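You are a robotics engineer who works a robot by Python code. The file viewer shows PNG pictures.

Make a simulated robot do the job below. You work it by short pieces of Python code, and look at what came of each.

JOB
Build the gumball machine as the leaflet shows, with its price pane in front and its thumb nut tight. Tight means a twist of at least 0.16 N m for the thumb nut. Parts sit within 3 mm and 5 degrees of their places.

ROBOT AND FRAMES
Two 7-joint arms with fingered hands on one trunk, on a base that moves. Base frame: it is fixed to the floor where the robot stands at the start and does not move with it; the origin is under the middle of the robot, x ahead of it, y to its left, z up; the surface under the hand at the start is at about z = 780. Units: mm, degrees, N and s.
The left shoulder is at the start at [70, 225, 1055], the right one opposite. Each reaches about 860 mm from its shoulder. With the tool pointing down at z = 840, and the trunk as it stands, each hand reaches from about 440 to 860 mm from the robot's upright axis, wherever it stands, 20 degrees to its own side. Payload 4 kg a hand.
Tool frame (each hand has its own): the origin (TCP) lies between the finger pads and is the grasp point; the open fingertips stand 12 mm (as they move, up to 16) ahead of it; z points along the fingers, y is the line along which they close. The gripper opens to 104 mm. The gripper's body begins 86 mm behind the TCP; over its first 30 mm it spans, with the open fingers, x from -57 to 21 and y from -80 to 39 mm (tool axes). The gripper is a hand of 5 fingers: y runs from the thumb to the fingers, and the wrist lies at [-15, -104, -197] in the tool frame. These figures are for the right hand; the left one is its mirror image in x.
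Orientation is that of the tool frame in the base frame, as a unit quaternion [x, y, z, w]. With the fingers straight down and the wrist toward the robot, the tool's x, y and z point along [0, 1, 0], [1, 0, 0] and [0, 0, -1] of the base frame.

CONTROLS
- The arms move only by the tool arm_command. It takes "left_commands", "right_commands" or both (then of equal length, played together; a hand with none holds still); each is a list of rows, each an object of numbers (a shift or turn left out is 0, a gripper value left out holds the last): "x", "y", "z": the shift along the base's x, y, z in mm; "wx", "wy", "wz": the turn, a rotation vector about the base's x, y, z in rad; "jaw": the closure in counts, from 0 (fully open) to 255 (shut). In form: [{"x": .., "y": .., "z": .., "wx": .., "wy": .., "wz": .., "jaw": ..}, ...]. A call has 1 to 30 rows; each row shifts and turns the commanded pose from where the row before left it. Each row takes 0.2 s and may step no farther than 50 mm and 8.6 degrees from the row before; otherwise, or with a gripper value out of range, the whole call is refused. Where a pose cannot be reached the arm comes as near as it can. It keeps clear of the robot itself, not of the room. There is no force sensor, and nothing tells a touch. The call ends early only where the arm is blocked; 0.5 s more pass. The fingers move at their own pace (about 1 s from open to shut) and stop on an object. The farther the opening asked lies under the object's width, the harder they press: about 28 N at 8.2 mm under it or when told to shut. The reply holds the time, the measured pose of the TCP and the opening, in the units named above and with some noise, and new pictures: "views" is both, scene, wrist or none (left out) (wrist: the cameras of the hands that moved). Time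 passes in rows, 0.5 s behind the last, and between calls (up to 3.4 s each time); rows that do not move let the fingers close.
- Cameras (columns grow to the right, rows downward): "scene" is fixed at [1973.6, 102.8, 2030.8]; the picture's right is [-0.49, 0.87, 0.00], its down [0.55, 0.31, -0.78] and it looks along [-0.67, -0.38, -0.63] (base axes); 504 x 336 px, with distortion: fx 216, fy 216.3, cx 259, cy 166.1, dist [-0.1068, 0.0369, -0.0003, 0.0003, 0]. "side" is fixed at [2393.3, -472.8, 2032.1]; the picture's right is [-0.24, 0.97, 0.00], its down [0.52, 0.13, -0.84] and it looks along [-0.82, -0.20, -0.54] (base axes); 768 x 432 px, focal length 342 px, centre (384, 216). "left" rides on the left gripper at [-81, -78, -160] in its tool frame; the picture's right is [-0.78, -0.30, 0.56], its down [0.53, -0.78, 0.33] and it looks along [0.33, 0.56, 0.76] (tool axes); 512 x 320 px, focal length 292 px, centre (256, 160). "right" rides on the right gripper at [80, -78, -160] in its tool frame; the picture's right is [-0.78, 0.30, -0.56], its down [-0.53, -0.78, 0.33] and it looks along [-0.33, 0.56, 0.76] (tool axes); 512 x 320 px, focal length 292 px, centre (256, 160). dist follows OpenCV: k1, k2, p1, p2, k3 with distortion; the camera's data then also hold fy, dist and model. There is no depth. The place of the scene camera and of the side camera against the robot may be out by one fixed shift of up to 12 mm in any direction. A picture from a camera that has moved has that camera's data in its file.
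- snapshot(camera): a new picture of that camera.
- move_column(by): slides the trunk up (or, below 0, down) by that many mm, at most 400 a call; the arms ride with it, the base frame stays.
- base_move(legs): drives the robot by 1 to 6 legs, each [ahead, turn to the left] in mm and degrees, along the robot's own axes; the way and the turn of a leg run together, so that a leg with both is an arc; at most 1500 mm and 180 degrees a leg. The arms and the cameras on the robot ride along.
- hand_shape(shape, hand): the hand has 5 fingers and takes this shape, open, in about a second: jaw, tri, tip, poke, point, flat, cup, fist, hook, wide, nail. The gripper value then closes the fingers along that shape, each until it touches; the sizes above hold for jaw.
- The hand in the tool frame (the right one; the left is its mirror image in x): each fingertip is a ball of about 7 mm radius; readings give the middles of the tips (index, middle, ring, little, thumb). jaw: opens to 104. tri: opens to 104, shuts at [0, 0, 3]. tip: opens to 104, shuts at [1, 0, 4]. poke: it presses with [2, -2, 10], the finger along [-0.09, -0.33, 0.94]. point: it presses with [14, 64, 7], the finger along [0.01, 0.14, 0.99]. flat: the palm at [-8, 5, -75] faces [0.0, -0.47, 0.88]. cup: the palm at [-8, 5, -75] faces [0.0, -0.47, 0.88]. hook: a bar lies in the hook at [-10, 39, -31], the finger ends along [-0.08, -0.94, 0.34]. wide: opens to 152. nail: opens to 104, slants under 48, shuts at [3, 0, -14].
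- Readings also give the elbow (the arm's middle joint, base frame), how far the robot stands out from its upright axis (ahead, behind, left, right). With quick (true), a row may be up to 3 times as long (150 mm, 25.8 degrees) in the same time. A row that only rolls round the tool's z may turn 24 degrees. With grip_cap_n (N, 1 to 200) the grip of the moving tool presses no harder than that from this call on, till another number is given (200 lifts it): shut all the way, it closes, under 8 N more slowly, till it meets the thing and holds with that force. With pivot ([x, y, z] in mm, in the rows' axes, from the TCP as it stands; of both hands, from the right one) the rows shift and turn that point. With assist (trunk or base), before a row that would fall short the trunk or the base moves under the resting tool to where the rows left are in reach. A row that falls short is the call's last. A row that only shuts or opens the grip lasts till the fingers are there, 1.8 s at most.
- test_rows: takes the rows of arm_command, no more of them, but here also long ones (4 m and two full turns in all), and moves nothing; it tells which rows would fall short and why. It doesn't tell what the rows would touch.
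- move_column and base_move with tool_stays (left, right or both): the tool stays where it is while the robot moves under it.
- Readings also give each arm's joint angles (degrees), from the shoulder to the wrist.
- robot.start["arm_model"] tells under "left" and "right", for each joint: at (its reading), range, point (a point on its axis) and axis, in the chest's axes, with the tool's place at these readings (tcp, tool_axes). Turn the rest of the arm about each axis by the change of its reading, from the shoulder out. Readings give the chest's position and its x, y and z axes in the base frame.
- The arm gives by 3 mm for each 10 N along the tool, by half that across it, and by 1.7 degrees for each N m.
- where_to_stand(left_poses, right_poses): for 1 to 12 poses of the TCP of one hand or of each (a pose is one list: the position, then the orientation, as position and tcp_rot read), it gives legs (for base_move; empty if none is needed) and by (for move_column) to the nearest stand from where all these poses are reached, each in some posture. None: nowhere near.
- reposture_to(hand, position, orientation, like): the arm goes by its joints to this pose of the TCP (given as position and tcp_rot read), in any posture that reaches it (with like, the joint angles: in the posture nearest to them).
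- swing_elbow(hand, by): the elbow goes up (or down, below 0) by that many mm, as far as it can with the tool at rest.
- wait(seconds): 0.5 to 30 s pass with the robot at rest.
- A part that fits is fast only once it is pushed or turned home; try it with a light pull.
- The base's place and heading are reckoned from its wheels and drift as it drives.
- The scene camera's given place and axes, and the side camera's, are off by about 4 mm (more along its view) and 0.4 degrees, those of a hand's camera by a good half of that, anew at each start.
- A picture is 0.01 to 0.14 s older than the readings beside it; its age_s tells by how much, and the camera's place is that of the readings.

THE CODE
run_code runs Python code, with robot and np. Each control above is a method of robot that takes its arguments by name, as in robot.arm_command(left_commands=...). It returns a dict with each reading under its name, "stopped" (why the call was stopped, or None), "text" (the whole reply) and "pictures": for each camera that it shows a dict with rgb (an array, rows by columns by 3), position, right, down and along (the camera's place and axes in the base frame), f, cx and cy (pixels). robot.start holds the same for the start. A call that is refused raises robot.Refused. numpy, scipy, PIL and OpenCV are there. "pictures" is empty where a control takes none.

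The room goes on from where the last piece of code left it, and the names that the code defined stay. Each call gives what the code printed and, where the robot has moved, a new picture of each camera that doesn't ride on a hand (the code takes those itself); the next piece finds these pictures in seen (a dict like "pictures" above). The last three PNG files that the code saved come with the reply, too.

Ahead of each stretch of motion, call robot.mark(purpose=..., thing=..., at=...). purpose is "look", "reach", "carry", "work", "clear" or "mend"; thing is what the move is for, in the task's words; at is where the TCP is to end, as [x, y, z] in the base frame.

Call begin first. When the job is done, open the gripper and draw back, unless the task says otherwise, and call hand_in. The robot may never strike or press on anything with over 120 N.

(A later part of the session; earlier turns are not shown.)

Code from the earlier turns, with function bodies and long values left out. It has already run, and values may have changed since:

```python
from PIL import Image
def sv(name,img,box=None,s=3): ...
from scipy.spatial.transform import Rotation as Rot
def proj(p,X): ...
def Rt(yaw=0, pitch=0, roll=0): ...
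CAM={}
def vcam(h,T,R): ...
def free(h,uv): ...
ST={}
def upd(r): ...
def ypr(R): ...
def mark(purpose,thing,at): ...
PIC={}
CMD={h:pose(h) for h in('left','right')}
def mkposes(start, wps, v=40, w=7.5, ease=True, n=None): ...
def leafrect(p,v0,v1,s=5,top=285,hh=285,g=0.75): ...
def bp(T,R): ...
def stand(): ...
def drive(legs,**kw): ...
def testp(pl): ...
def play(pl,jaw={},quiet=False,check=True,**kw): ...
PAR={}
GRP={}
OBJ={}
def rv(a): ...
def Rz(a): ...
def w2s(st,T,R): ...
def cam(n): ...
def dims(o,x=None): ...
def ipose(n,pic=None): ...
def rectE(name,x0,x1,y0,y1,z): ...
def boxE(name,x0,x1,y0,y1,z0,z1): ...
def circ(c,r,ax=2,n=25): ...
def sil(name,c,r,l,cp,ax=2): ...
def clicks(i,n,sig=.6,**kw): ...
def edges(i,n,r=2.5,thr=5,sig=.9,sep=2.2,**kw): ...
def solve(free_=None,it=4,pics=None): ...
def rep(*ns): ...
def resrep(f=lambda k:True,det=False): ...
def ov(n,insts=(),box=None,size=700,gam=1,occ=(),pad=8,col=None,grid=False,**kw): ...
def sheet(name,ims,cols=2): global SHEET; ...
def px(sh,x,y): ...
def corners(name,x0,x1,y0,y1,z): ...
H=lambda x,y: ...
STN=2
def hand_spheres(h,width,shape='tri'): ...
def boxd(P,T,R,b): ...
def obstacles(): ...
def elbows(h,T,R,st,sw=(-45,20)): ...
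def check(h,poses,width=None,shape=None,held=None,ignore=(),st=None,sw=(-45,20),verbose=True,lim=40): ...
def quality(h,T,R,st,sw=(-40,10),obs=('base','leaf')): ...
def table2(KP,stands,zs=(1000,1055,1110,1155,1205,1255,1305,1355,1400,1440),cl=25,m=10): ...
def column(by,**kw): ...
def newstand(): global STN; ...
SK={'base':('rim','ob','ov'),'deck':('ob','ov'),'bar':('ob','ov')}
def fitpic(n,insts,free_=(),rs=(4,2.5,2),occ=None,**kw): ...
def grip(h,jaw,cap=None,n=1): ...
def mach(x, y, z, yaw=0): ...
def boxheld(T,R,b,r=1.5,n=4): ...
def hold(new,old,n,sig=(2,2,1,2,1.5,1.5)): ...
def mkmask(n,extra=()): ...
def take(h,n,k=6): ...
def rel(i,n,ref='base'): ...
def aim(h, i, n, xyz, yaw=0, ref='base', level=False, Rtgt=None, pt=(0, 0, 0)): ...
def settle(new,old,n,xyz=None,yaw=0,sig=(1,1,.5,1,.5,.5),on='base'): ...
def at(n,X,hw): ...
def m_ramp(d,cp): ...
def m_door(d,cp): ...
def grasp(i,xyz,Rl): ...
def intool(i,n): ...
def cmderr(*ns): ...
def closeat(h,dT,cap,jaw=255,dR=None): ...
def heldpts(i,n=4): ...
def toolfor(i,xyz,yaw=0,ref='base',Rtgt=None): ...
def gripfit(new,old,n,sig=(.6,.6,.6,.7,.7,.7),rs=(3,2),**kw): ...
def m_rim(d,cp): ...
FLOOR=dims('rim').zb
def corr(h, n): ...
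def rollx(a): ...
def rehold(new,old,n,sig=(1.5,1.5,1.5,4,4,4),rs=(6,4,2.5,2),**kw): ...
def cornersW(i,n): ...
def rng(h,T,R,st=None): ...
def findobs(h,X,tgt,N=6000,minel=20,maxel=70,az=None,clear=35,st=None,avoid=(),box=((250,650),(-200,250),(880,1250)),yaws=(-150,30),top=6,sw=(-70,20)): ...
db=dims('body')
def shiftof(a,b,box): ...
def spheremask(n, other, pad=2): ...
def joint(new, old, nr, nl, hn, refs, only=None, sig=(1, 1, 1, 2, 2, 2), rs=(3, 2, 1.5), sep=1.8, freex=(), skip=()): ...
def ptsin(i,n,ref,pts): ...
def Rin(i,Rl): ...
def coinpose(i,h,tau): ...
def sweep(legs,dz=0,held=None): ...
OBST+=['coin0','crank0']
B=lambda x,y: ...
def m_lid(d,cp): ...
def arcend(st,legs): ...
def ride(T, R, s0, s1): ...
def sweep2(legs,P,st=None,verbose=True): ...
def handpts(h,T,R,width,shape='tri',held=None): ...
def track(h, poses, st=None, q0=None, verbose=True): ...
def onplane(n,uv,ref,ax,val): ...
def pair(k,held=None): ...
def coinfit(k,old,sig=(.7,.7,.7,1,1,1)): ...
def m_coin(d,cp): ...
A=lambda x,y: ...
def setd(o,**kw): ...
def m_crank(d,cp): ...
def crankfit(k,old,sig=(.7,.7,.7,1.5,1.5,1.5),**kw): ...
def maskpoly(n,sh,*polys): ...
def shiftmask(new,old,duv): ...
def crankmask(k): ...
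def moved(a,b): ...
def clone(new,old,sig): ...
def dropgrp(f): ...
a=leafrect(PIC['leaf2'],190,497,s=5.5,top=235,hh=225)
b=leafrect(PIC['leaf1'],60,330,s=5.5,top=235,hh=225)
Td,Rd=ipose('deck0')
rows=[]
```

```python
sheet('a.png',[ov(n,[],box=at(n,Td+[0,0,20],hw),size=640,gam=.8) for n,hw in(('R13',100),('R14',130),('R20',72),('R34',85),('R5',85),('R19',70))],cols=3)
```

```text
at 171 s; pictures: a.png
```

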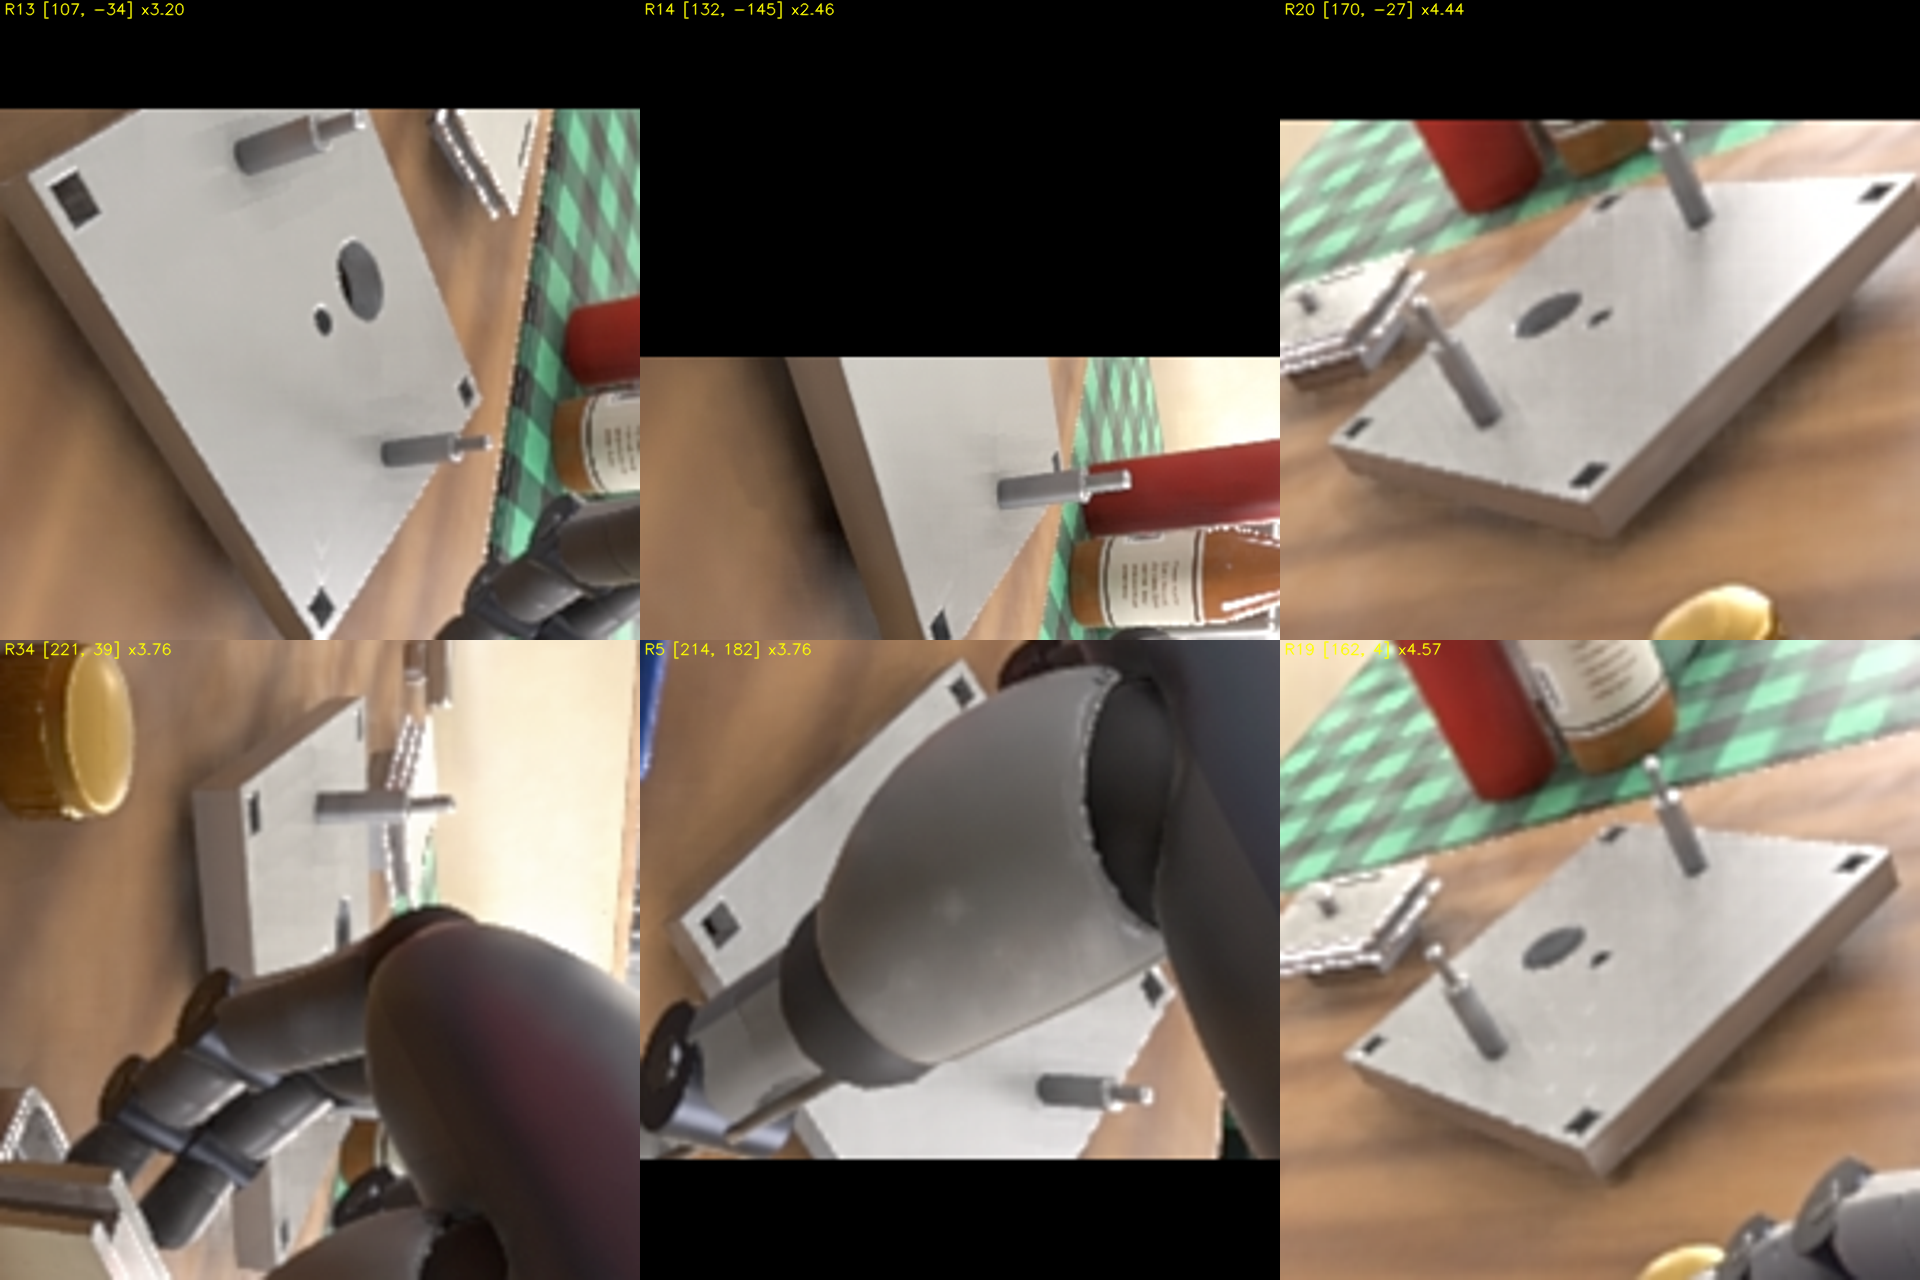

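```python
A=lambda x,y:px('a',x,y)
for n,kw in (('R13',dict(a=(360,120),b=(488,442))),('R14',dict(b=(1128,479))),('R20',dict(a=(1418,305))),('R34',dict(a=(452,802))),('R5',dict(b=(1149,1095))),('R19',dict(a=(1435,950),b=(1650,762)))):
    for k,q in kw.items():
        uv=A(*q);best_=min((np.linalg.norm(proj(cam(n),Td+Rd@[0,s*52.14,z])-uv),s,z) for s in(1,-1) for z in np.arange(40,80,.25));print(n,k,np.round(best_,2))
for n,q in (('R34',(195,790)),('R20',(1602,538)),('R19',(1606,1180)),('R19',(1897,885)),('R13',(3,190))):
    uv=A(*q);print(n,np.round(min((np.linalg.norm(proj(cam(n),Td+Rd@[a*75.5,b*75.5,z])-uv),a,b,z) for a in(1,-1) for b in(1,-1) for z in np.arange(0,20,.25)),2))
for n,q in (('R14',(1082,485)),('R34',(404,804)),('R13',(455,447)),('R13',(320,132))):
    uv=A(*q);print(n,'shoulder',np.round(min((np.linalg.norm(proj(cam(n),Td+Rd@[0,s*52.14,z])-uv),s,z) for s in(1,-1) for z in np.arange(30,80,.25)),2))
```

```text
R13 a [ 0.55 -1.   62.75]
R13 b [ 0.09  1.   62.5 ]
R14 b [ 0.35  1.   63.25]
R20 a [ 0.42 -1.   61.75]
R34 a [ 0.25 -1.   62.75]
R5 b [ 0.1   1.   63.75]
R19 a [ 0.48 -1.   62.75]
R19 b [ 0.11  1.   63.5 ]
R34 [ 0.65  1.   -1.    8.75]
R20 [ 0.99  1.   -1.    9.5 ]
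R19 [ 1.29  1.   -1.    7.25]
R19 [1.41 1.   1.   8.5 ]
R13 [ 1.91  1.   -1.   12.5 ]
R14 shoulder [ 0.43  1.   48.75]
R34 shoulder [ 0.19 -1.   48.5 ]
R13 shoulder [ 0.21  1.   49.5 ]
R13 shoulder [ 0.08 -1.   49.25]
at 171 s; pictures: none, as the robot has not moved
```

```python
def m_deck(d,cp):
    e={**boxE('o',-d.a,d.a,-d.a,d.a,d.z0,d.h),'hole':circ((0,0,d.h),d.r),'big':circ((-d.bx,0,d.h),d.br)};b=[(-d.a,d.a,-d.a,d.a,d.z0,d.h),(-57,57,-57,57,0,d.z0+1)]
    for k,(x,y,z) in corners('s',-d.s,d.s,-d.s,d.s,d.h).items(): e.update(rectE(k,x-d.sw,x+d.sw,y-d.sw,y+d.sw,z))
    for k,g in(('L',1),('R',-1)): e.update(sil('pin'+k,(0,g*d.py,d.h+1),d.pr,d.ph-2,cp));e.update(sil('ptip'+k,(0,g*d.py,d.h+d.ph+2),2.45,d.pt-d.ph-4,cp));b+=[(0,g*d.py,d.pr,(d.h,d.h+d.ph)),(0,g*d.py,2.4,(d.h,d.h+d.pt))]
    return dict(e=e,b=b,p={**corners('t',-d.a,d.a,-d.a,d.a,d.h),**corners('s',-d.s,d.s,-d.s,d.s,d.h),'hole':(0,0,d.h),'big':(-d.bx,0,d.h),'tipL':(0,d.py,d.h+d.pt),'tipR':(0,-d.py,d.h+d.pt)})
OBJ['deck']['fn']=m_deck;setd('deck',z0=(8.5,1),ph=(27.5,1),pt=(41.6,1));SK['deck']=('ptip',)
dd=dims('deck');OO=obstacles()
GL=np.array([-58.6,0,dd.h-2.5]);RL_=Rt(0,6)
Tb,Rb=ipose('base');ZD=FLOOR+db.h-dd.z0;print('deck origin z over table',ZD)
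KP=[('pick','left',Td+Rd@GL,Rd@RL_),('pickup','left',Td+Rd@GL+[0,0,120],Rd@RL_),('high','left',Tb+Rb@(GL+[0,0,305]),Rb@RL_),('low','left',Tb+Rb@(GL+[0,0,ZD]),Rb@RL_)]
for k in KP: print(k[0],k[2].round(),ypr(k[3]).round())
table2(KP,[(-26,-64,0),(60,-64,0),(120,-64,0),(120,-150,0),(120,-230,0),(60,-64,-20),(120,-64,-20),(120,-150,-20),(60,-100,-35),(120,-100,-35)])
```

```text
deck origin z over table 115.92742685248923
pick [ 770. -115.  799.] [-117.    6.    0.]
pickup [ 770. -115.  919.] [-117.    6.    0.]
high [ 396. -220. 1104.] [-2.  6.  0.]
low [ 396. -220.  915.] [-2.  6.  0.]
              (-26,-64,0)    (60,-64,0)     (120,-64,0)    (120,-150,0)   (120,-230,0)   (60,-64,-20)   (120,-64,-20)  (120,-150,-20) (60,-100,-35)  (120,-100,-35)
pick                -              -              -              -              -              -              -        1255-1255( 38)       -        1305-1305( 44)
pickup              -              -              -              -              -              -        1255-1305( 83) 1255-1355(109) 1255-1305( 85) 1255-1440(163)
high          1255-1440(211)       -              -              -              -              -              -              -              -              -       
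low           1055-1440(131) 1305-1440(127) 1400-1440(115) 1355-1440(105) 1400-1440(108) 1355-1440(100) 1400-1440( 76) 1440-1440( 75) 1400-1440( 78)       -
at 171 s; pictures: none, as the robot has not moved
```

```python
def scan(h,T,R,us,vs,hs,zs,sw=(-40,15),cl=20,m=8):
    out=[]
    for u in us:
        for v in vs:
            for hd in hs:
                for z in zs:
                    q=quality(h,T,R,(u,v,hd,z),sw)
                    if q and q[0]>cl and q[1]>m: out.append((u,v,hd,z,int(q[0]),int(q[1])))
    return out
o=scan('left',KP[0][2],KP[0][3],(40,80,120),(-200,-140,-80,-20),(-60,-50,-40,-30,-20,-10),(1240,1280,1320,1360))
print(len(o));[print(x) for x in sorted(o,key=lambda x:-min(x[4],3*x[5]))[:25]]
print('high');table2(KP[2:],[(-120,-64,0),(-80,-100,0),(-26,-64,0),(0,-64,0),(-26,-150,0),(-60,-64,-15),(-26,-64,-15),(-60,-64,-30),(-26,-64,15),(20,-64,15)])
```

```text
48
(120, -140, -50, 1360, 81, 27)
(120, -80, -50, 1360, 79, 28)
(120, -140, -60, 1360, 76, 32)
(120, -20, -60, 1360, 74, 35)
(80, -140, -60, 1320, 75, 23)
(120, -200, -60, 1360, 115, 23)
(120, -20, -50, 1360, 86, 23)
(120, -80, -60, 1360, 66, 35)
(120, -20, -40, 1320, 65, 24)
(80, -200, -60, 1280, 60, 32)
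(120, -200, -50, 1360, 110, 20)
(120, -200, -60, 1320, 58, 38)
(80, -20, -60, 1320, 57, 27)
(80, -80, -60, 1320, 55, 28)
(120, -200, -40, 1320, 55, 31)
(120, -20, -50, 1320, 53, 40)
(80, -200, -50, 1280, 51, 29)
(120, -140, -40, 1320, 49, 34)
(120, -80, -40, 1320, 49, 32)
(80, -200, -40, 1280, 72, 16)
(120, -200, -50, 1320, 47, 38)
(40, -140, -50, 1240, 46, 16)
(80, -140, -40, 1280, 44, 20)
(80, -80, -40, 1280, 44, 16)
(80, -80, -50, 1320, 74, 14)
high
              (-120,-64,0)   (-80,-100,0)   (-26,-64,0)    (0,-64,0)      (-26,-150,0)   (-60,-64,-15)  (-26,-64,-15)  (-60,-64,-30)  (-26,-64,15)   (20,-64,15)   
high          1000-1440(230) 1110-1440(230) 1255-1440(211) 1255-1440(193) 1255-1440(205) 1255-1440(190) 1355-1440(204) 1400-1440(184)       -              -       
low           1000-1440(131) 1000-1440(131) 1055-1440(131) 1055-1440(131) 1055-1440(131) 1055-1440(131) 1205-1440(128) 1205-1440(126)       -              -
at 171 s; pictures: none, as the robot has not moved
```

```python
print([(k,v) for k,v in robot.start.items() if 'out' in k])
print(robot.start['text'][:1500])
Tk_,Rk_=w2s(STN,KP[0][2],KP[0][3])
r=robot.where_to_stand(left_poses=[bp(Tk_,Rk_)]);print(r['text'][:600])
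if r.get('legs'): print(arcend(stand(),r['legs']))
p=robot.snapshot(camera='scene')['pictures']['scene'];q=robot.snapshot(camera='side')['pictures']['side']
sv('a.png',p['rgb'],(290,70,430,230),6);sv('b.png',q['rgb'],(420,80,620,280),5)
```

```text
[('stands out', [685.0, 270.0, 319.0, 608.0])]
time_s: 0.0
left_position: [608.5, 46.5, 1051.6]
left_tcp_rot: [0.707, 0.707, 0.0, -0.001]
left_gripper_width: 103.5
left_shape: jaw
left_fingertips: [[-5.4, 57.7, 3.6], [10.7, 59.4, 3.9], [27.9, 59.8, -0.1], [42.7, 57.3, -18.7], [0.1, -59.7, 1.1]]
left_joint angles: [81.7, 6.0, -38.8, 83.9, 33.4, -115.2, 42.2]
left_elbow: [397.6, 245.5, 1021.7]
right_position: [411.6, -417.7, 1063.3]
right_tcp_rot: [0.707, 0.707, 0.001, 0.0]
right_gripper_width: 103.8
right_shape: jaw
right_fingertips: [[6.7, 57.8, 2.4], [-11.4, 58.6, 3.9], [-28.4, 58.9, -0.2], [-42.9, 57.7, -19.2], [0.5, -59.3, 2.0]]
right_joint angles: [29.8, 111.5, -3.6, 115.4, 105.3, -71.2, 23.6]
right_elbow: [28.5, -533.4, 1166.9]
trunk travel left (down, up): [-550.0, 390.0]
robot x, y, heading: [-1.1, 1.0, -0.0]
stands out: [685.0, 270.0, 319.0, 608.0]
chest position: [0.3, -0.5, 1053.7]
chest axes: [[1.0, 0.0, -0.0002], [0.0, 1.0, 0.0002], [0.0002, -0.0002, 1.0]]
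legs: [[0.0, 14.0], [309.2, 0.0], [0.0, -44.0]]
by: 0.0
(np.float64(273.7704088502668), np.float64(11.6077564519351), -29.599999999999984, np.float64(1281.1))
at 171 s; pictures: scene, side, a.png, b.png
```

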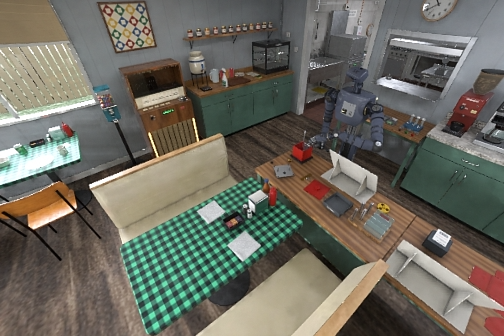

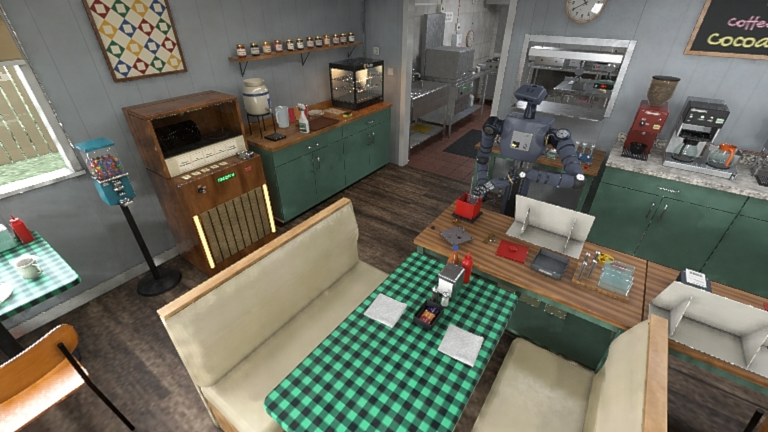

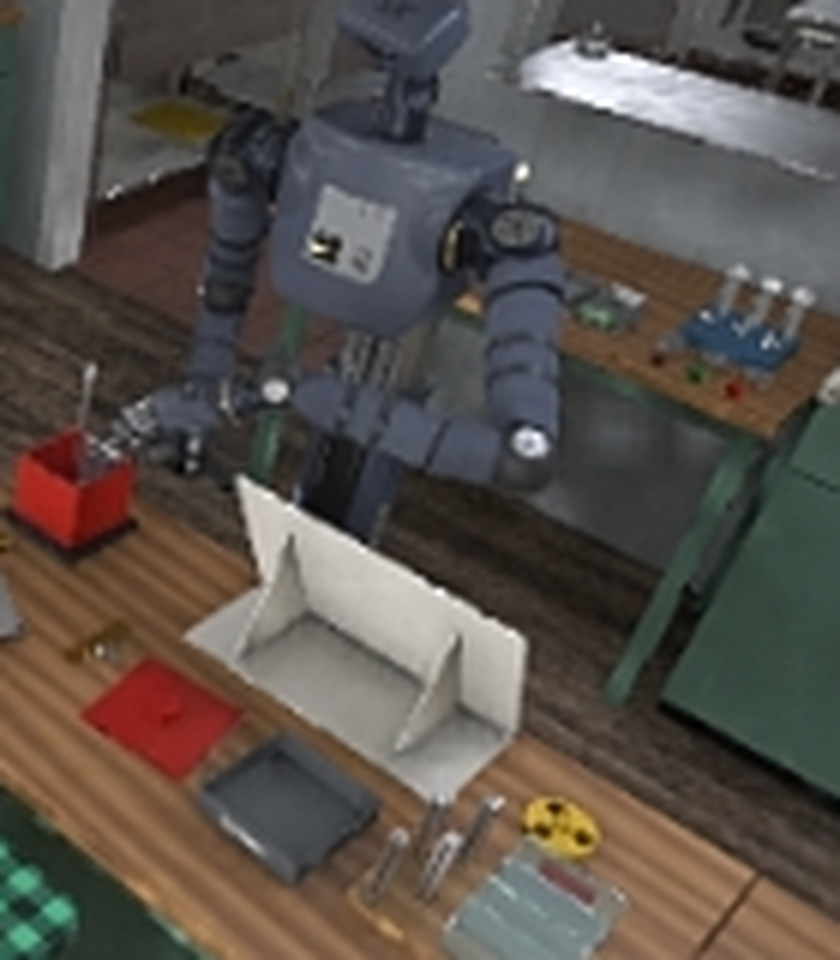

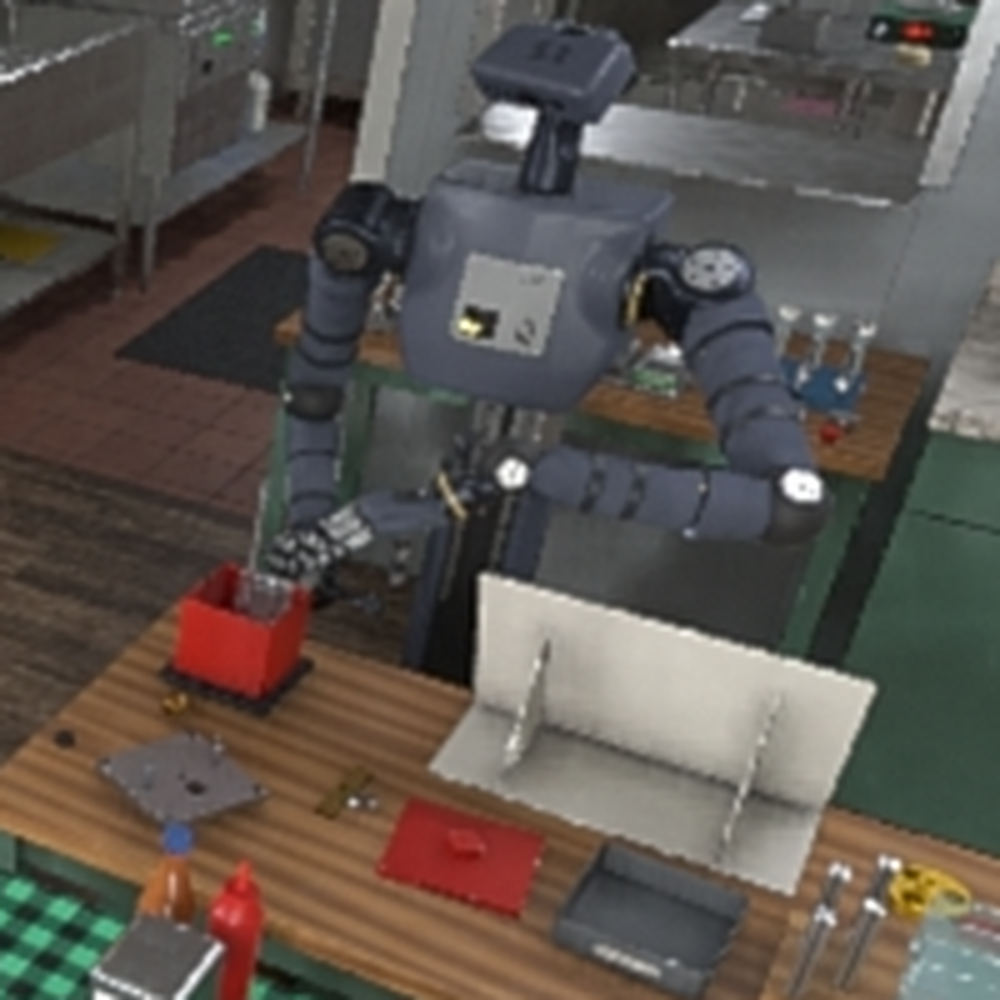

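```python
GL=np.array([-58.6,0,dd.h-3.5]);RL_=Rt(0,5)
Tpk,Rpk=Td+Rd@GL,Rd@RL_;Thi,Rhi=Tb+Rb@(GL+[0,0,305]),Rb@RL_;Tlo=Tb+Rb@(GL+[0,0,ZD])
for legs in([[165,-45]],[[200,-35]],[[130,0],[60,-40]],[[150,0],[50,-35]],[[170,0],[50,-30]]):
    s=arcend(stand(),legs)
    for z in(1300,1340,1380):
        s=(*s[:3],z);print(legs,np.round(s),rng('left',Tpk,Rpk,s),quality('left',Tpk,Rpk,s,(-30,15)))
for s in((-26,-64,0,1340),(-70,-64,0,1340),(-110,-64,0,1340),(-70,-64,-10,1340),(-70,-64,10,1340)):
    print(s,rng('left',Thi,Rhi,s),'|',rng('left',Tlo,Rhi,s))
```

```text
[[165, -45]] [ 123. -126.  -45. 1300.] sw -129..35 best 44 at -1 q=[28, 56, -45, 50, 119, -69, -108] (np.float64(41.10434703559257), np.float64(44.520156716337894))
[[165, -45]] [ 123. -126.  -45. 1340.] sw -126..30 best 35 at -29 q=[25, 43, -18, 37, 94, -78, -113] (np.float64(63.492335816329415), np.float64(35.054760696580125))
[[165, -45]] [ 123. -126.  -45. 1380.] none None
[[200, -35]] [ 162. -123.  -35. 1300.] sw -126..31 best 49 at -6 q=[37, 49, -56, 56, 114, -66, -102] (np.float64(38.784429252712215), np.float64(49.08806427311467))
[[200, -35]] [ 162. -123.  -35. 1340.] sw -124..32 best 42 at -19 q=[33, 40, -42, 45, 103, -71, -107] (np.float64(66.76514871739322), np.float64(42.811336826817886))
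[[200, -35]] [ 162. -123.  -35. 1380.] sw -122..27 best 25 at -62 q=[33, 24, -1, 27, 64, -81, -119] (np.float64(101.25785028754558), np.float64(25.498129454171824))
[[130, 0], [60, -40]] [ 160.  -84.  -40. 1300.] sw -124..32 best 48 at -12 q=[30, 49, -44, 58, 108, -66, -97] (np.float64(45.97442009016842), np.float64(48.89733274286134))
[[130, 0], [60, -40]] [ 160.  -84.  -40. 1340.] sw -123..34 best 45 at -18 q=[29, 43, -40, 48, 104, -68, -104] (np.float64(72.37255309218169), np.float64(45.806399614425914))
[[130, 0], [60, -40]] [ 160.  -84.  -40. 1380.] sw -128..28 best 30 at -61 q=[29, 26, 1, 32, 66, -80, -115] (np.float64(103.13008881660602), np.float64(30.38253634683828))
[[150, 0], [50, -35]] [ 171.  -79.  -35. 1300.] sw -123..34 best 51 at -10 q=[39, 45, -56, 57, 110, -64, -96] (np.float64(52.70618968333986), np.float64(51.045359248292755))
[[150, 0], [50, -35]] [ 171.  -79.  -35. 1340.] sw -129..28 best 44 at -24 q=[34, 36, -42, 46, 99, -69, -102] (np.float64(78.41902926416884), np.float64(44.33771624892786))
[[150, 0], [50, -35]] [ 171.  -79.  -35. 1380.] sw -127..29 best 28 at -67 q=[33, 20, -1, 30, 61, -79, -115] (np.float64(107.97222312358483), np.float64(28.071749217122875))
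[[170, 0], [50, -30]] [ 192.  -77.  -30. 1300.] sw -128..28 best 52 at -8 q=[44, 41, -65, 58, 112, -61, -95] (np.float64(60.65123421775597), np.float64(52.09184524578443))
[[170, 0], [50, -30]] [ 192.  -77.  -30. 1340.] sw -127..29 best 46 at -22 q=[37, 33, -50, 48, 100, -67, -100] (np.float64(84.97388587497733), np.float64(46.0294122909514))
[[170, 0], [50, -30]] [ 192.  -77.  -30. 1380.] sw -126..30 best 30 at -74 q=[33, 14, 0, 33, 55, -80, -113] (np.float64(102.81110358225283), np.float64(30.72206883358622))
(-26, -64, 0, 1340) sw -26..48 best 14 at 3 q=[89, -9, -98, 102, 48, -97, 109] | sw -98..21 best 17 at -38 q=[43, -6, -89, 87, 1, -92, 88]
(-70, -64, 0, 1340) sw -70..49 best 16 at -2 q=[84, -6, -93, 96, 42, -96, 100] | sw -95..31 best 16 at -28 q=[51, -6, -92, 81, 9, -85, 91]
(-110, -64, 0, 1340) sw -69..58 best 17 at -9 q=[79, -6, -88, 89, 37, -94, 90] | sw -86..33 best 15 at -26 q=[53, -7, -91, 74, 12, -80, 87]
(-70, -64, -10, 1340) sw -79..55 best 25 at 17 q=[99, 2, -107, 105, 56, -88, 116] | sw -104..45 best 26 at -14 q=[59, 4, -100, 89, 18, -88, 104]
(-70, -64, 10, 1340) sw -38..21 best 5 at -8 q=[80, -17, -91, 88, 38, -93, 91] | sw -72..-4 best 6 at -34 q=[47, -16, -91, 72, 6, -80, 82]
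at 171 s; pictures: none, as the robot has not moved
```

```python
P1=arcend((*stand()[:3],1340),[[130,0],[60,-40]])
for legs in([[-200,20]],[[-240,25]],[[-240,15]],[[-280,20]],[[-60,30],[-170,0]],[[-60,25],[-170,0]],[[-100,45],[-120,-20]]):
    s=arcend(P1,legs);print(legs,np.round(s),rng('left',Thi,Rhi,s),'|',rng('left',Tlo,Rhi,s))
M2=arcend(P1,[[-60,25],[-170,0]])
# swept volume of deck and left hand
av=[np.c_[np.array([[x,y,z] for x in(-75,0,75) for y in(-75,0,75)])+Tb,np.full(9,8)] for z in np.arange(120,340,30)]+[handpts('left',Tb+Rb@(GL+[0,0,z]),Rhi,34,'tip') for z in(116,180,240,305)]
av=np.vstack(av);top=Tb+[0,0,294]
X=np.array([top,top+[0,0,40],top+[0,0,-80],top+[70,-70,15],top+[-70,-70,15],top+[-70,70,15]])
o=findobs('right',X,top,N=9000,minel=-45,maxel=-5,st=M2,avoid=av,box=((250,560),(-560,-300),(880,1150)),yaws=(0,150),clear=25,sw=(-80,20))
```

```text
[[-200, 20]] [ -13.   14.  -20. 1340.] sw -7..52 best 18 at 22 q=[102, -5, -109, 102, 64, -93, 127] | sw -100..41 best 19 at -10 q=[62, -2, -104, 87, 24, -95, 117]
[[-240, 25]] [ -52.   24.  -15. 1340.] sw -69..58 best 16 at 5 q=[90, -6, -98, 92, 50, -98, 111] | sw -86..33 best 16 at -26 q=[53, -6, -91, 76, 12, -91, 99]
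[[-240, 15]] [ -43.   43.  -25. 1340.] sw -12..54 best 21 at 24 q=[103, -2, -112, 97, 65, -90, 125] | sw -97..45 best 22 at -7 q=[65, 0, -104, 82, 27, -92, 116]
[[-280, 20]] [ -83.   54.  -20. 1340.] sw -75..59 best 19 at 7 q=[90, -3, -99, 86, 51, -94, 109] | sw -83..43 best 17 at -23 q=[56, -5, -90, 70, 15, -88, 99]
[[-60, 30], [-170, 0]] [ -62.  -31.  -10. 1340.] sw -75..59 best 19 at 7 q=[91, -2, -100, 99, 50, -95, 111] | sw -92..42 best 21 at -25 q=[53, -2, -93, 83, 11, -90, 98]
[[-60, 25], [-170, 0]] [ -58.  -14.  -15. 1340.] sw -81..53 best 21 at 16 q=[97, -1, -106, 100, 57, -92, 117] | sw -98..43 best 23 at -16 q=[59, 0, -98, 84, 18, -91, 106]
[[-100, 45], [-120, -20]] [ -52.  -46.  -15. 1340.] sw -86..55 best 24 at 25 q=[105, 1, -112, 107, 61, -86, 124] | sw -104..45 best 25 at 0 q=[69, 2, -112, 92, 28, -88, 119]
[316, 27, 55, 22, 416, -398, 1000, -6, 50, 41]
[324, 17, 57, 31, 395, -384, 993, -8, 44, 41]
at 171 s; pictures: none, as the robot has not moved
```

```python
def findobs2(h,X,tgt,st,D=(170,300),el=(-45,-10),az=(-180,180),avoid=(),clear=30,near=None,N=2500,sw=(-80,20),top=8,m=18,seed=0,width=30,shape='tri',wrot=1.2):
    # az: direction from the target to the camera; el: camera's elevation over the target
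    rg=np.random.default_rng(seed);O=obstacles();bs=[b for k in O for b in O[k] if k not in('rampM','boxM')];S=hand_spheres(h,width,shape);c0,A0=CAM[h];out=[];near=near or CMD[h]
    for i in range(N):
        d,e,a=rg.uniform(*D),np.radians(rg.uniform(*el)),np.radians(rg.uniform(*az));cp=tgt+d*np.array([np.cos(e)*np.cos(a),np.cos(e)*np.sin(a),np.sin(e)])
        uv=np.array([rg.uniform(60,260),rg.uniform(40,250)]);uv[0]=uv[0] if h=='right' else 511-uv[0]
        rt=A0@[(uv[0]-255.5)/292,(uv[1]-159.5)/292,1];rt/=np.linalg.norm(rt);w=(tgt-cp)/d
        R=rv(w*rg.uniform(-180,180))@Rot.align_vectors([w],[rt])[0].as_matrix();T=cp-R@c0;c=vcam(h,T,R)
        if (free(h,proj(c,X))<5).any(): continue
        Pp=S[:,:3]@R.T+T
        if len(avoid) and (np.linalg.norm(Pp[:,None]-avoid[None,:,:3],axis=2)-S[:,3][:,None]-avoid[None,:,3]).min()<clear+10: continue
        if min((boxd(Pp,*b)-S[:,3]).min() for b in bs)<clear: continue
        e_=elbows(h,T,R,st,sw)
        if e_ is None or len(e_[2])<3 or e_[5].max()<m: continue
        ang=np.degrees(Rot.from_matrix(R@near[1].T).magnitude());cost=d+.3*np.linalg.norm(T-near[0])+wrot*ang
        out.append((cost,T,R,d,np.degrees(e),np.degrees(a),ang,e_[5].max()))
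    out.sort(key=lambda x:x[0])
    for o in out[:top]: print(int(o[0]),o[1].round(),'z',o[2][:,2].round(2),'y',o[2][:,1].round(2),'D,el,az,ang,mg',np.round(o[3:]).astype(int))
    return out
M2=arcend(P1,[[-60,25],[-170,0]])
near=ride(*CMD['right'],stand(),M2)
o=findobs2('right',X,top,M2,el=(-40,-15),az=(-150,-60),avoid=av,near=near,N=7000)
```

```text
at 171 s; pictures: none, as the robot has not moved
```

```python
X=np.array([top,top+[0,0,25],top+[0,0,-70],top+[40,-70,15],top+[-40,-70,15]])
o=findobs2('right',X,top,M2,D=(200,360),el=(-35,-12),az=(-170,-50),avoid=av,near=near,N=9000,clear=22,m=14,sw=(-100,30))
```

```text
348 [ 421. -354. 1030.] z [ 0.98  0.16 -0.11] y [0.11 0.04 0.99] D,el,az,ang,mg [ 250  -25 -159   27   22]
364 [ 415. -365. 1026.] z [ 0.97  0.12 -0.21] y [0.19 0.21 0.96] D,el,az,ang,mg [ 263  -23 -156   29   27]
365 [ 474. -356. 1046.] z [ 0.9   0.43 -0.1 ] y [0.08 0.06 0.99] D,el,az,ang,mg [ 232  -23 -141   43   30]
368 [ 432. -346. 1047.] z [ 0.9   0.42 -0.07] y [ 0.23 -0.33  0.92] D,el,az,ang,mg [ 241  -13 -156   48   24]
376 [ 411. -363. 1056.] z [ 0.94  0.3  -0.17] y [ 0.19 -0.04  0.98] D,el,az,ang,mg [ 263  -13 -155   37   27]
378 [ 409. -371. 1019.] z [0.97 0.22 0.13] y [-0.12 -0.07  0.99] D,el,az,ang,mg [ 277  -33 -154   31   20]
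385 [ 426. -365. 1015.] z [ 0.93  0.34 -0.14] y [0.14 0.02 0.99] D,el,az,ang,mg [ 273  -24 -150   38   27]
387 [ 389. -364. 1054.] z [ 0.96  0.26 -0.08] y [0.06 0.07 1.  ] D,el,az,ang,mg [ 284  -18 -155   33   25]
at 171 s; pictures: none, as the robot has not moved
```

```python
mark('reach','deck',w2s(STN,Tpk,Rpk)[0])
column(60)
upd(robot.hand_shape(shape='tip',hand='left'));print(ST['left_fingertips'],ST['left_gripper_width'])
LEG=[[130,0],[60,-40]]
TL,RL=np.array([450,130,1115.]),Rt(-68,8)
TR,RR=np.array([340,-365,1010.]),Rz(12)@CMD['right'][1]
pl=mkposes(CMD['left'],[(np.array([440,-20,1100.]),Rt(-63,12,-3)),(TL,RL)],v=42);pr=mkposes(CMD['right'],[(TR,RR)],n=len(pl))
check('left',pl,shape='tip');check('right',pr,sw=(-100,20));print(testp({'left':pl,'right':pr}))
sweep2(LEG,{'r':handpts('right',TR,RR,30,'tri'),'l':handpts('left',TL,RL,50,'tip')})
```

```text
left err [ 1.5 -3.3 -0.6] right err [-1.6  0.1 -1.3] chest [ -25.5  -64.  1340. ] None
[[0.4, 58.3, 1.6], [8.7, -4.1, -42.2], [24.7, -6.7, -52.1], [35.3, -9.0, -56.8], [0.1, -59.7, 1.1]] 97.9
check 7 {}
check 7 {'hand-crankM': (38, 0, 11)}
True
sweep ends [160. -83.] -39.6 {'l-leaf': 50}
at 174 s; pictures: scene, side
```

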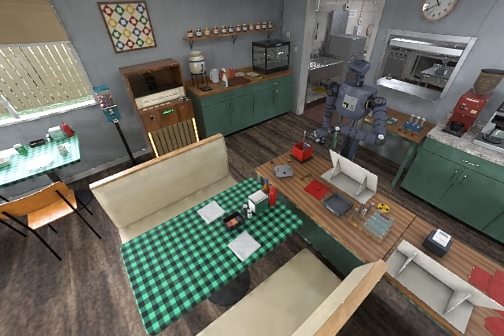

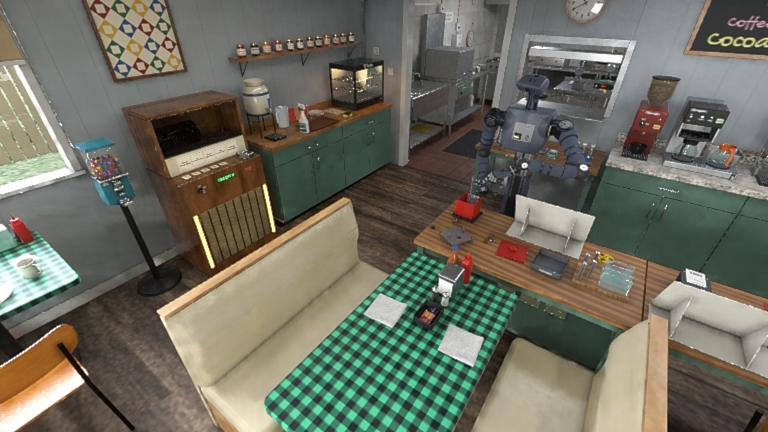

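```python
play({'left':pl,'right':pr},{'left':140});print(ST['left_fingertips'])
m=sweep(LEG)
if m>25:
    drive(LEG);newstand()
    take('left','L72');take('right','R72')
    sheet('a.png',[ov('L72',['deck0','bodyM','base'],box=(0,0,512,320),size=1000),ov('R72',['bodyM','base'],box=(0,0,512,320),size=1000)],cols=1)
```

```text
EXTRA {"left joints allow a turn about the tool's z of": [160.0, -170.0], "right joints allow a turn about the tool's z of": [310.0, -350.0]}
left at [ 449.7  124.6 1113.4] ypr [-68.1   7.9   0. ] err [-0.3 -5.4 -1.6] [ 0.1  0.  -0.1] w 46.6 q [64, 66, -67, 113, 101, -52, -30] elb [ 181  457 1284] {'cam': 434, 'wrist': 373, 'fore': 457, 'leaf': 207} n 7 t 178.1
right at [ 338.2 -364.6 1011.9] ypr [ 119.2   88.  -109.3] err [-1.8  0.4  1.9] [ 0.2  0.  -0.1] w 26.5 q [-32, 38, -17, 94, 33, 75, -9] elb [ -77 -492 1113] {'cam': 280, 'wrist': 243, 'fore': 309, 'leaf': 476} n 7 t 178.1
[[0.2, 30.2, 4.2], [9.4, -4.1, -47.1], [25.1, -6.6, -55.4], [36.8, -7.9, -60.7], [0.1, -31.5, 3.3]]
sweep ends [160. -82.] -39.6 {'left hand-leaf': 48}
left [ 654.39 -233.68 1113.7 ] ypr [-106.51    8.12    0.04] w 46.6 q [63.8, 66.2, -66.9, 113.3, 100.9, -52.3, -30.2] elb [ 648.33  196.15 1283.  ]
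right [ 261.2  -545.58 1012.  ] ypr [  83.61   87.93 -112.03] w 26.5 q [-32.0, 38.2, -16.5, 94.3, 33.3, 75.4, -9.4] elb [-140.09 -385.77 1107.7 ]
t 181.6 chest [ 164.95  -84.46 1340.6 ] head -38.2 stopped None
at 182 s; pictures: scene, side, a.png
```

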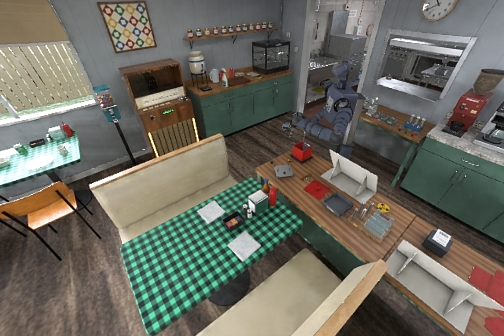

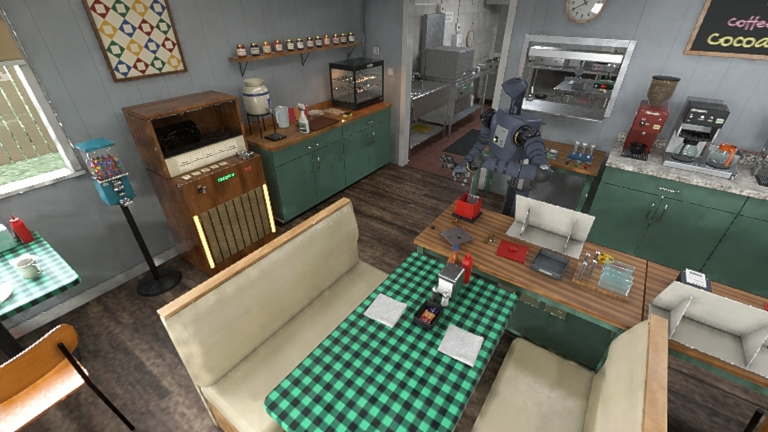

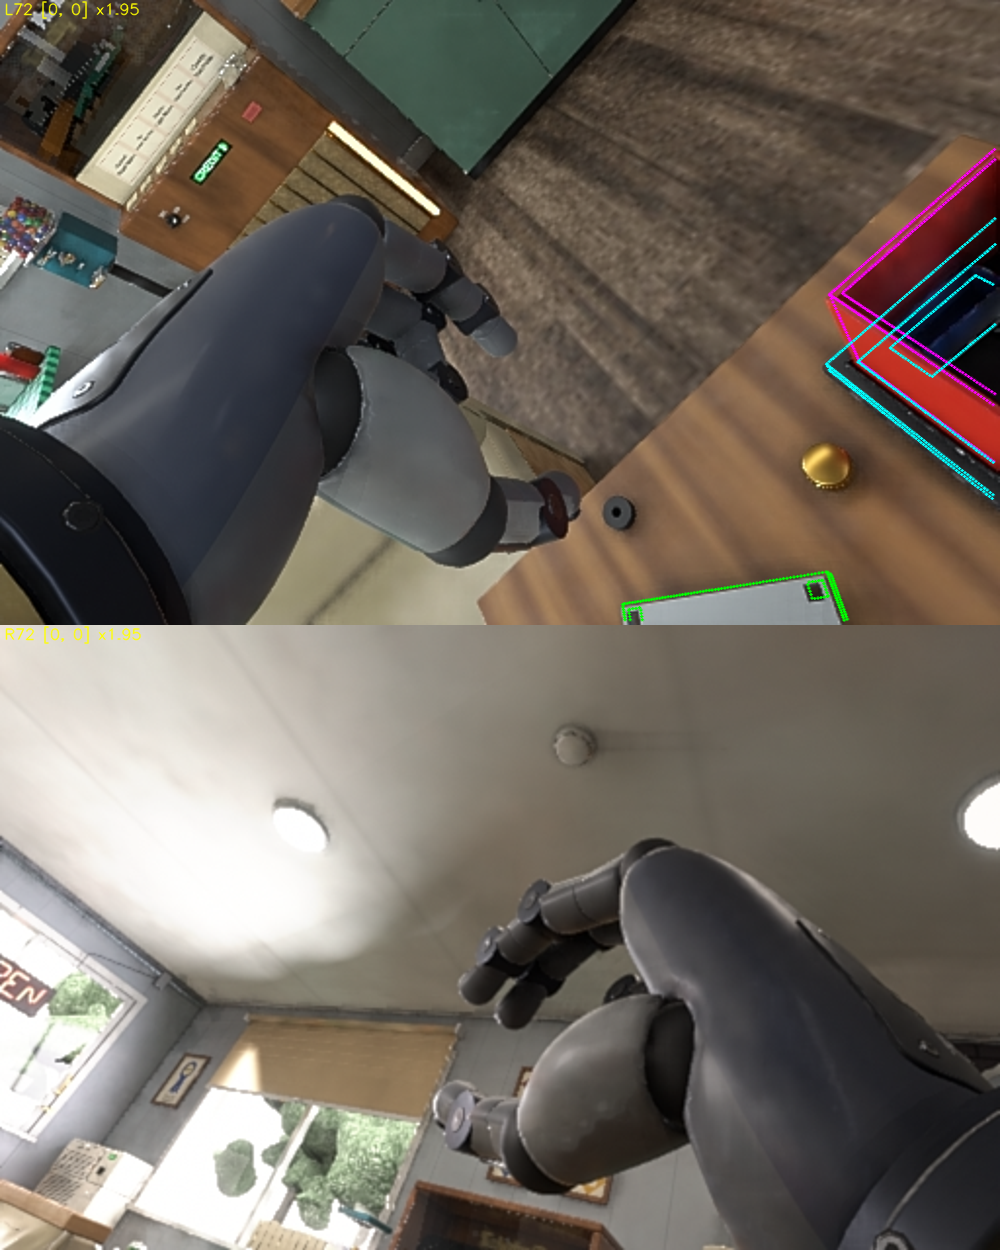

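```python
fitpic('L72',['bodyM','deck0'],rs=(4,3,2))
Tg,Rg=grasp('deck0',GL,RL_);print(Tg,ypr(Rg))
ps=mkposes(CMD['left'],[(Tg+[-25,-25,170],Rz(3)@Rg),(Tg+[0,0,38],Rg)],v=42)
check('left',ps,shape='tip',sw=(-30,15))
play({'left':ps})
take('left','L73');fitpic('L73',['deck0'],rs=(4,3,2))
cmderr('L73');print(intool('deck0','L73'),GL)
sheet('a.png',[ov('L73',['deck0'],box=(0,0,512,320),size=1400)],cols=1)
```

```text
('bodyM', 'L72', 'e') 217 med|r| 0.13 ; ('deck0', 'L72', 'e') 84 med|r| 0.23 ; 
pic_L72 [ 0.02 -0.   -1.32 -0.05 -0.01 -0.01] +- [0.69 0.69 0.53 0.09 0.09 0.09]
st_9 [ 4.46  1.71 -0.12] +- [0.81 0.9  0.11]
[ 765.23 -115.73  798.  ] [-117.36    5.      0.  ]
check 9 {'hand-deck0': (24, 8, 11)}
EXTRA {"left joints allow a turn about the tool's z of": [90.0, -40.0]}
left at [ 762.5 -117.3  837.2] ypr [-117.5    5.     0.1] err [-2.8 -1.6  1.2] [-0.1 -0.1 -0.1] w 46.6 q [41, 53, -68, 60, 123, -57, -100] elb [ 628  156 1184] {'cam': 332, 'wrist': 326, 'fore': 345, 'leaf': 153} n 9 t 183.8
('deck0', 'L73', 'e') 277 med|r| 0.20 ; 
pic_L73 [-1.28  0.46  0.78 -0.05  0.12  0.07] +- [0.21 0.22 0.31 0.08 0.08 0.07]
st_9 [ 4.39  1.68 -0.08] +- [0.11 0.1  0.04]
L73 seen-cmd [-2.71 -1.36  0.8 ] [-0.11 -0.04 -0.05] reads [-2.8 -1.6  1.2] [-0.1 -2.1 -1.1]
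(array([-56.25,  -1.99,  56.68]), array([-0.02,  5.09,  0.09])) [-58.6    0.    17.88]
at 184 s; pictures: scene, side, a.png
```

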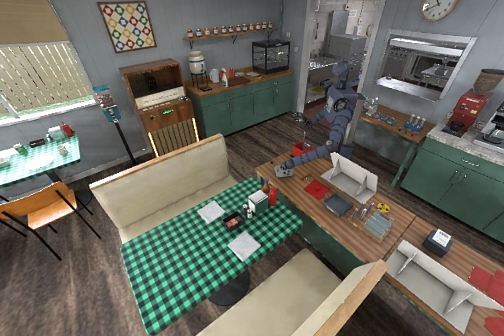

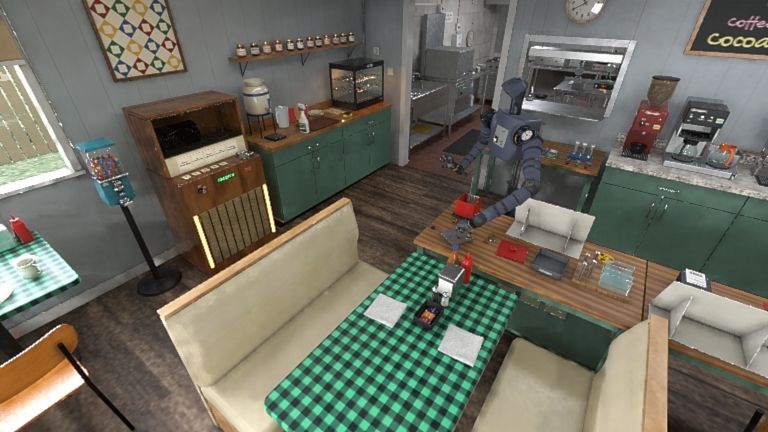

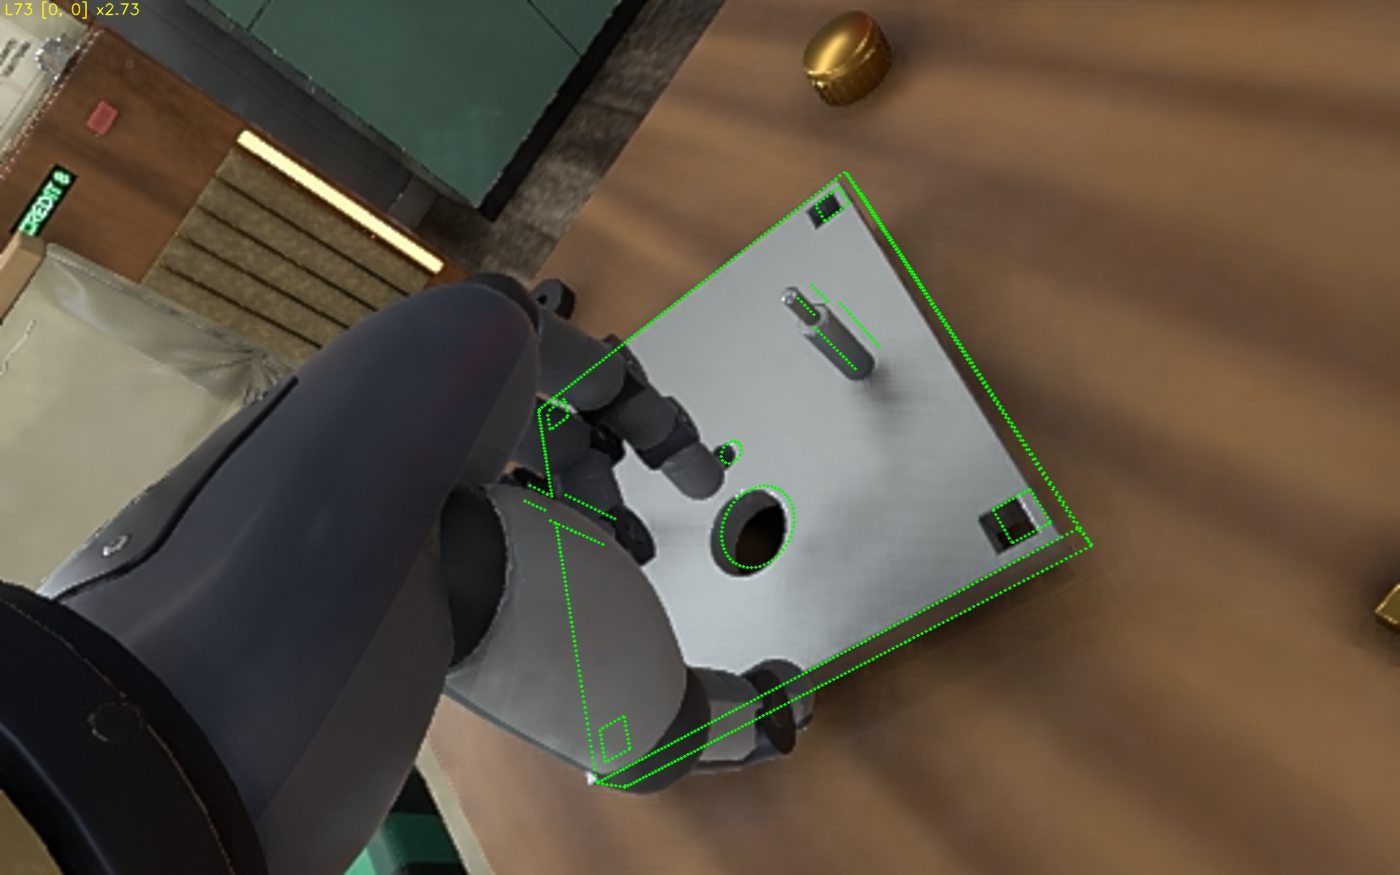

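```python
A=lambda x,y:px('a',x,y)
dropgrp(lambda k:k[1]=='L73');PAR['pic_L73']['x'][:]=0
clicks('deck0','L73',tFR=A(1059,535),tBR=A(838,181),big=A(748,531),sFR=A(1006,523),sBR=A(823,210),tipR=A(789,295))
solve(['pic_L73','pic_L72','st_9'],it=3)
for r_ in(2,1.5):
    edges('deck0','L73',r=r_);solve(['pic_L73','pic_L72','st_9'],it=2)
resrep(lambda k:k[1] in('L72','L73'));rep('st_9','pic_L72','pic_L73')
cmderr('L72','L73');print(intool('deck0','L73'),GL)
sheet('a.png',[ov('L73',['deck0'],box=(200,50,420,300),size=900),ov('L72',['deck0','bodyM'],box=(292,60,512,320),size=900)],cols=2)
```

```text
('bodyM', 'L72', 'e') 217 med|r| 0.11 ; ('deck0', 'L72', 'e') 84 med|r| 0.20 ; ('deck0', 'L73', 'c') 12 med|r| 0.37 ; ('deck0', 'L73', 'e') 339 med|r| 0.20 ; 
st_9 [1.98 2.05 0.13] +- [0.53 0.64 0.08]
pic_L72 [ 1.65 -0.84 -1.86 -0.14 -0.14 -0.11] +- [0.54 0.55 0.5  0.08 0.08 0.08]
pic_L73 [-1.68  0.85  1.07 -0.03  0.09  0.02] +- [0.54 0.54 0.28 0.08 0.08 0.08]
L72 seen-cmd [ 2.82 -0.75 -1.9 ] [-0.13 -0.19 -0.11] reads [0. 0. 0.] [ 2.3  0.2 -0.1]
L73 seen-cmd [-3.12 -0.98  1.09] [-0.1  -0.07 -0.1 ] reads [-2.8 -1.6  1.2] [-0.1 -2.1 -1.1]
(array([-56.45,  -5.68,  56.97]), array([0.14, 5.05, 0.1 ])) [-58.6    0.    17.88]
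at 184 s; pictures: a.png
```

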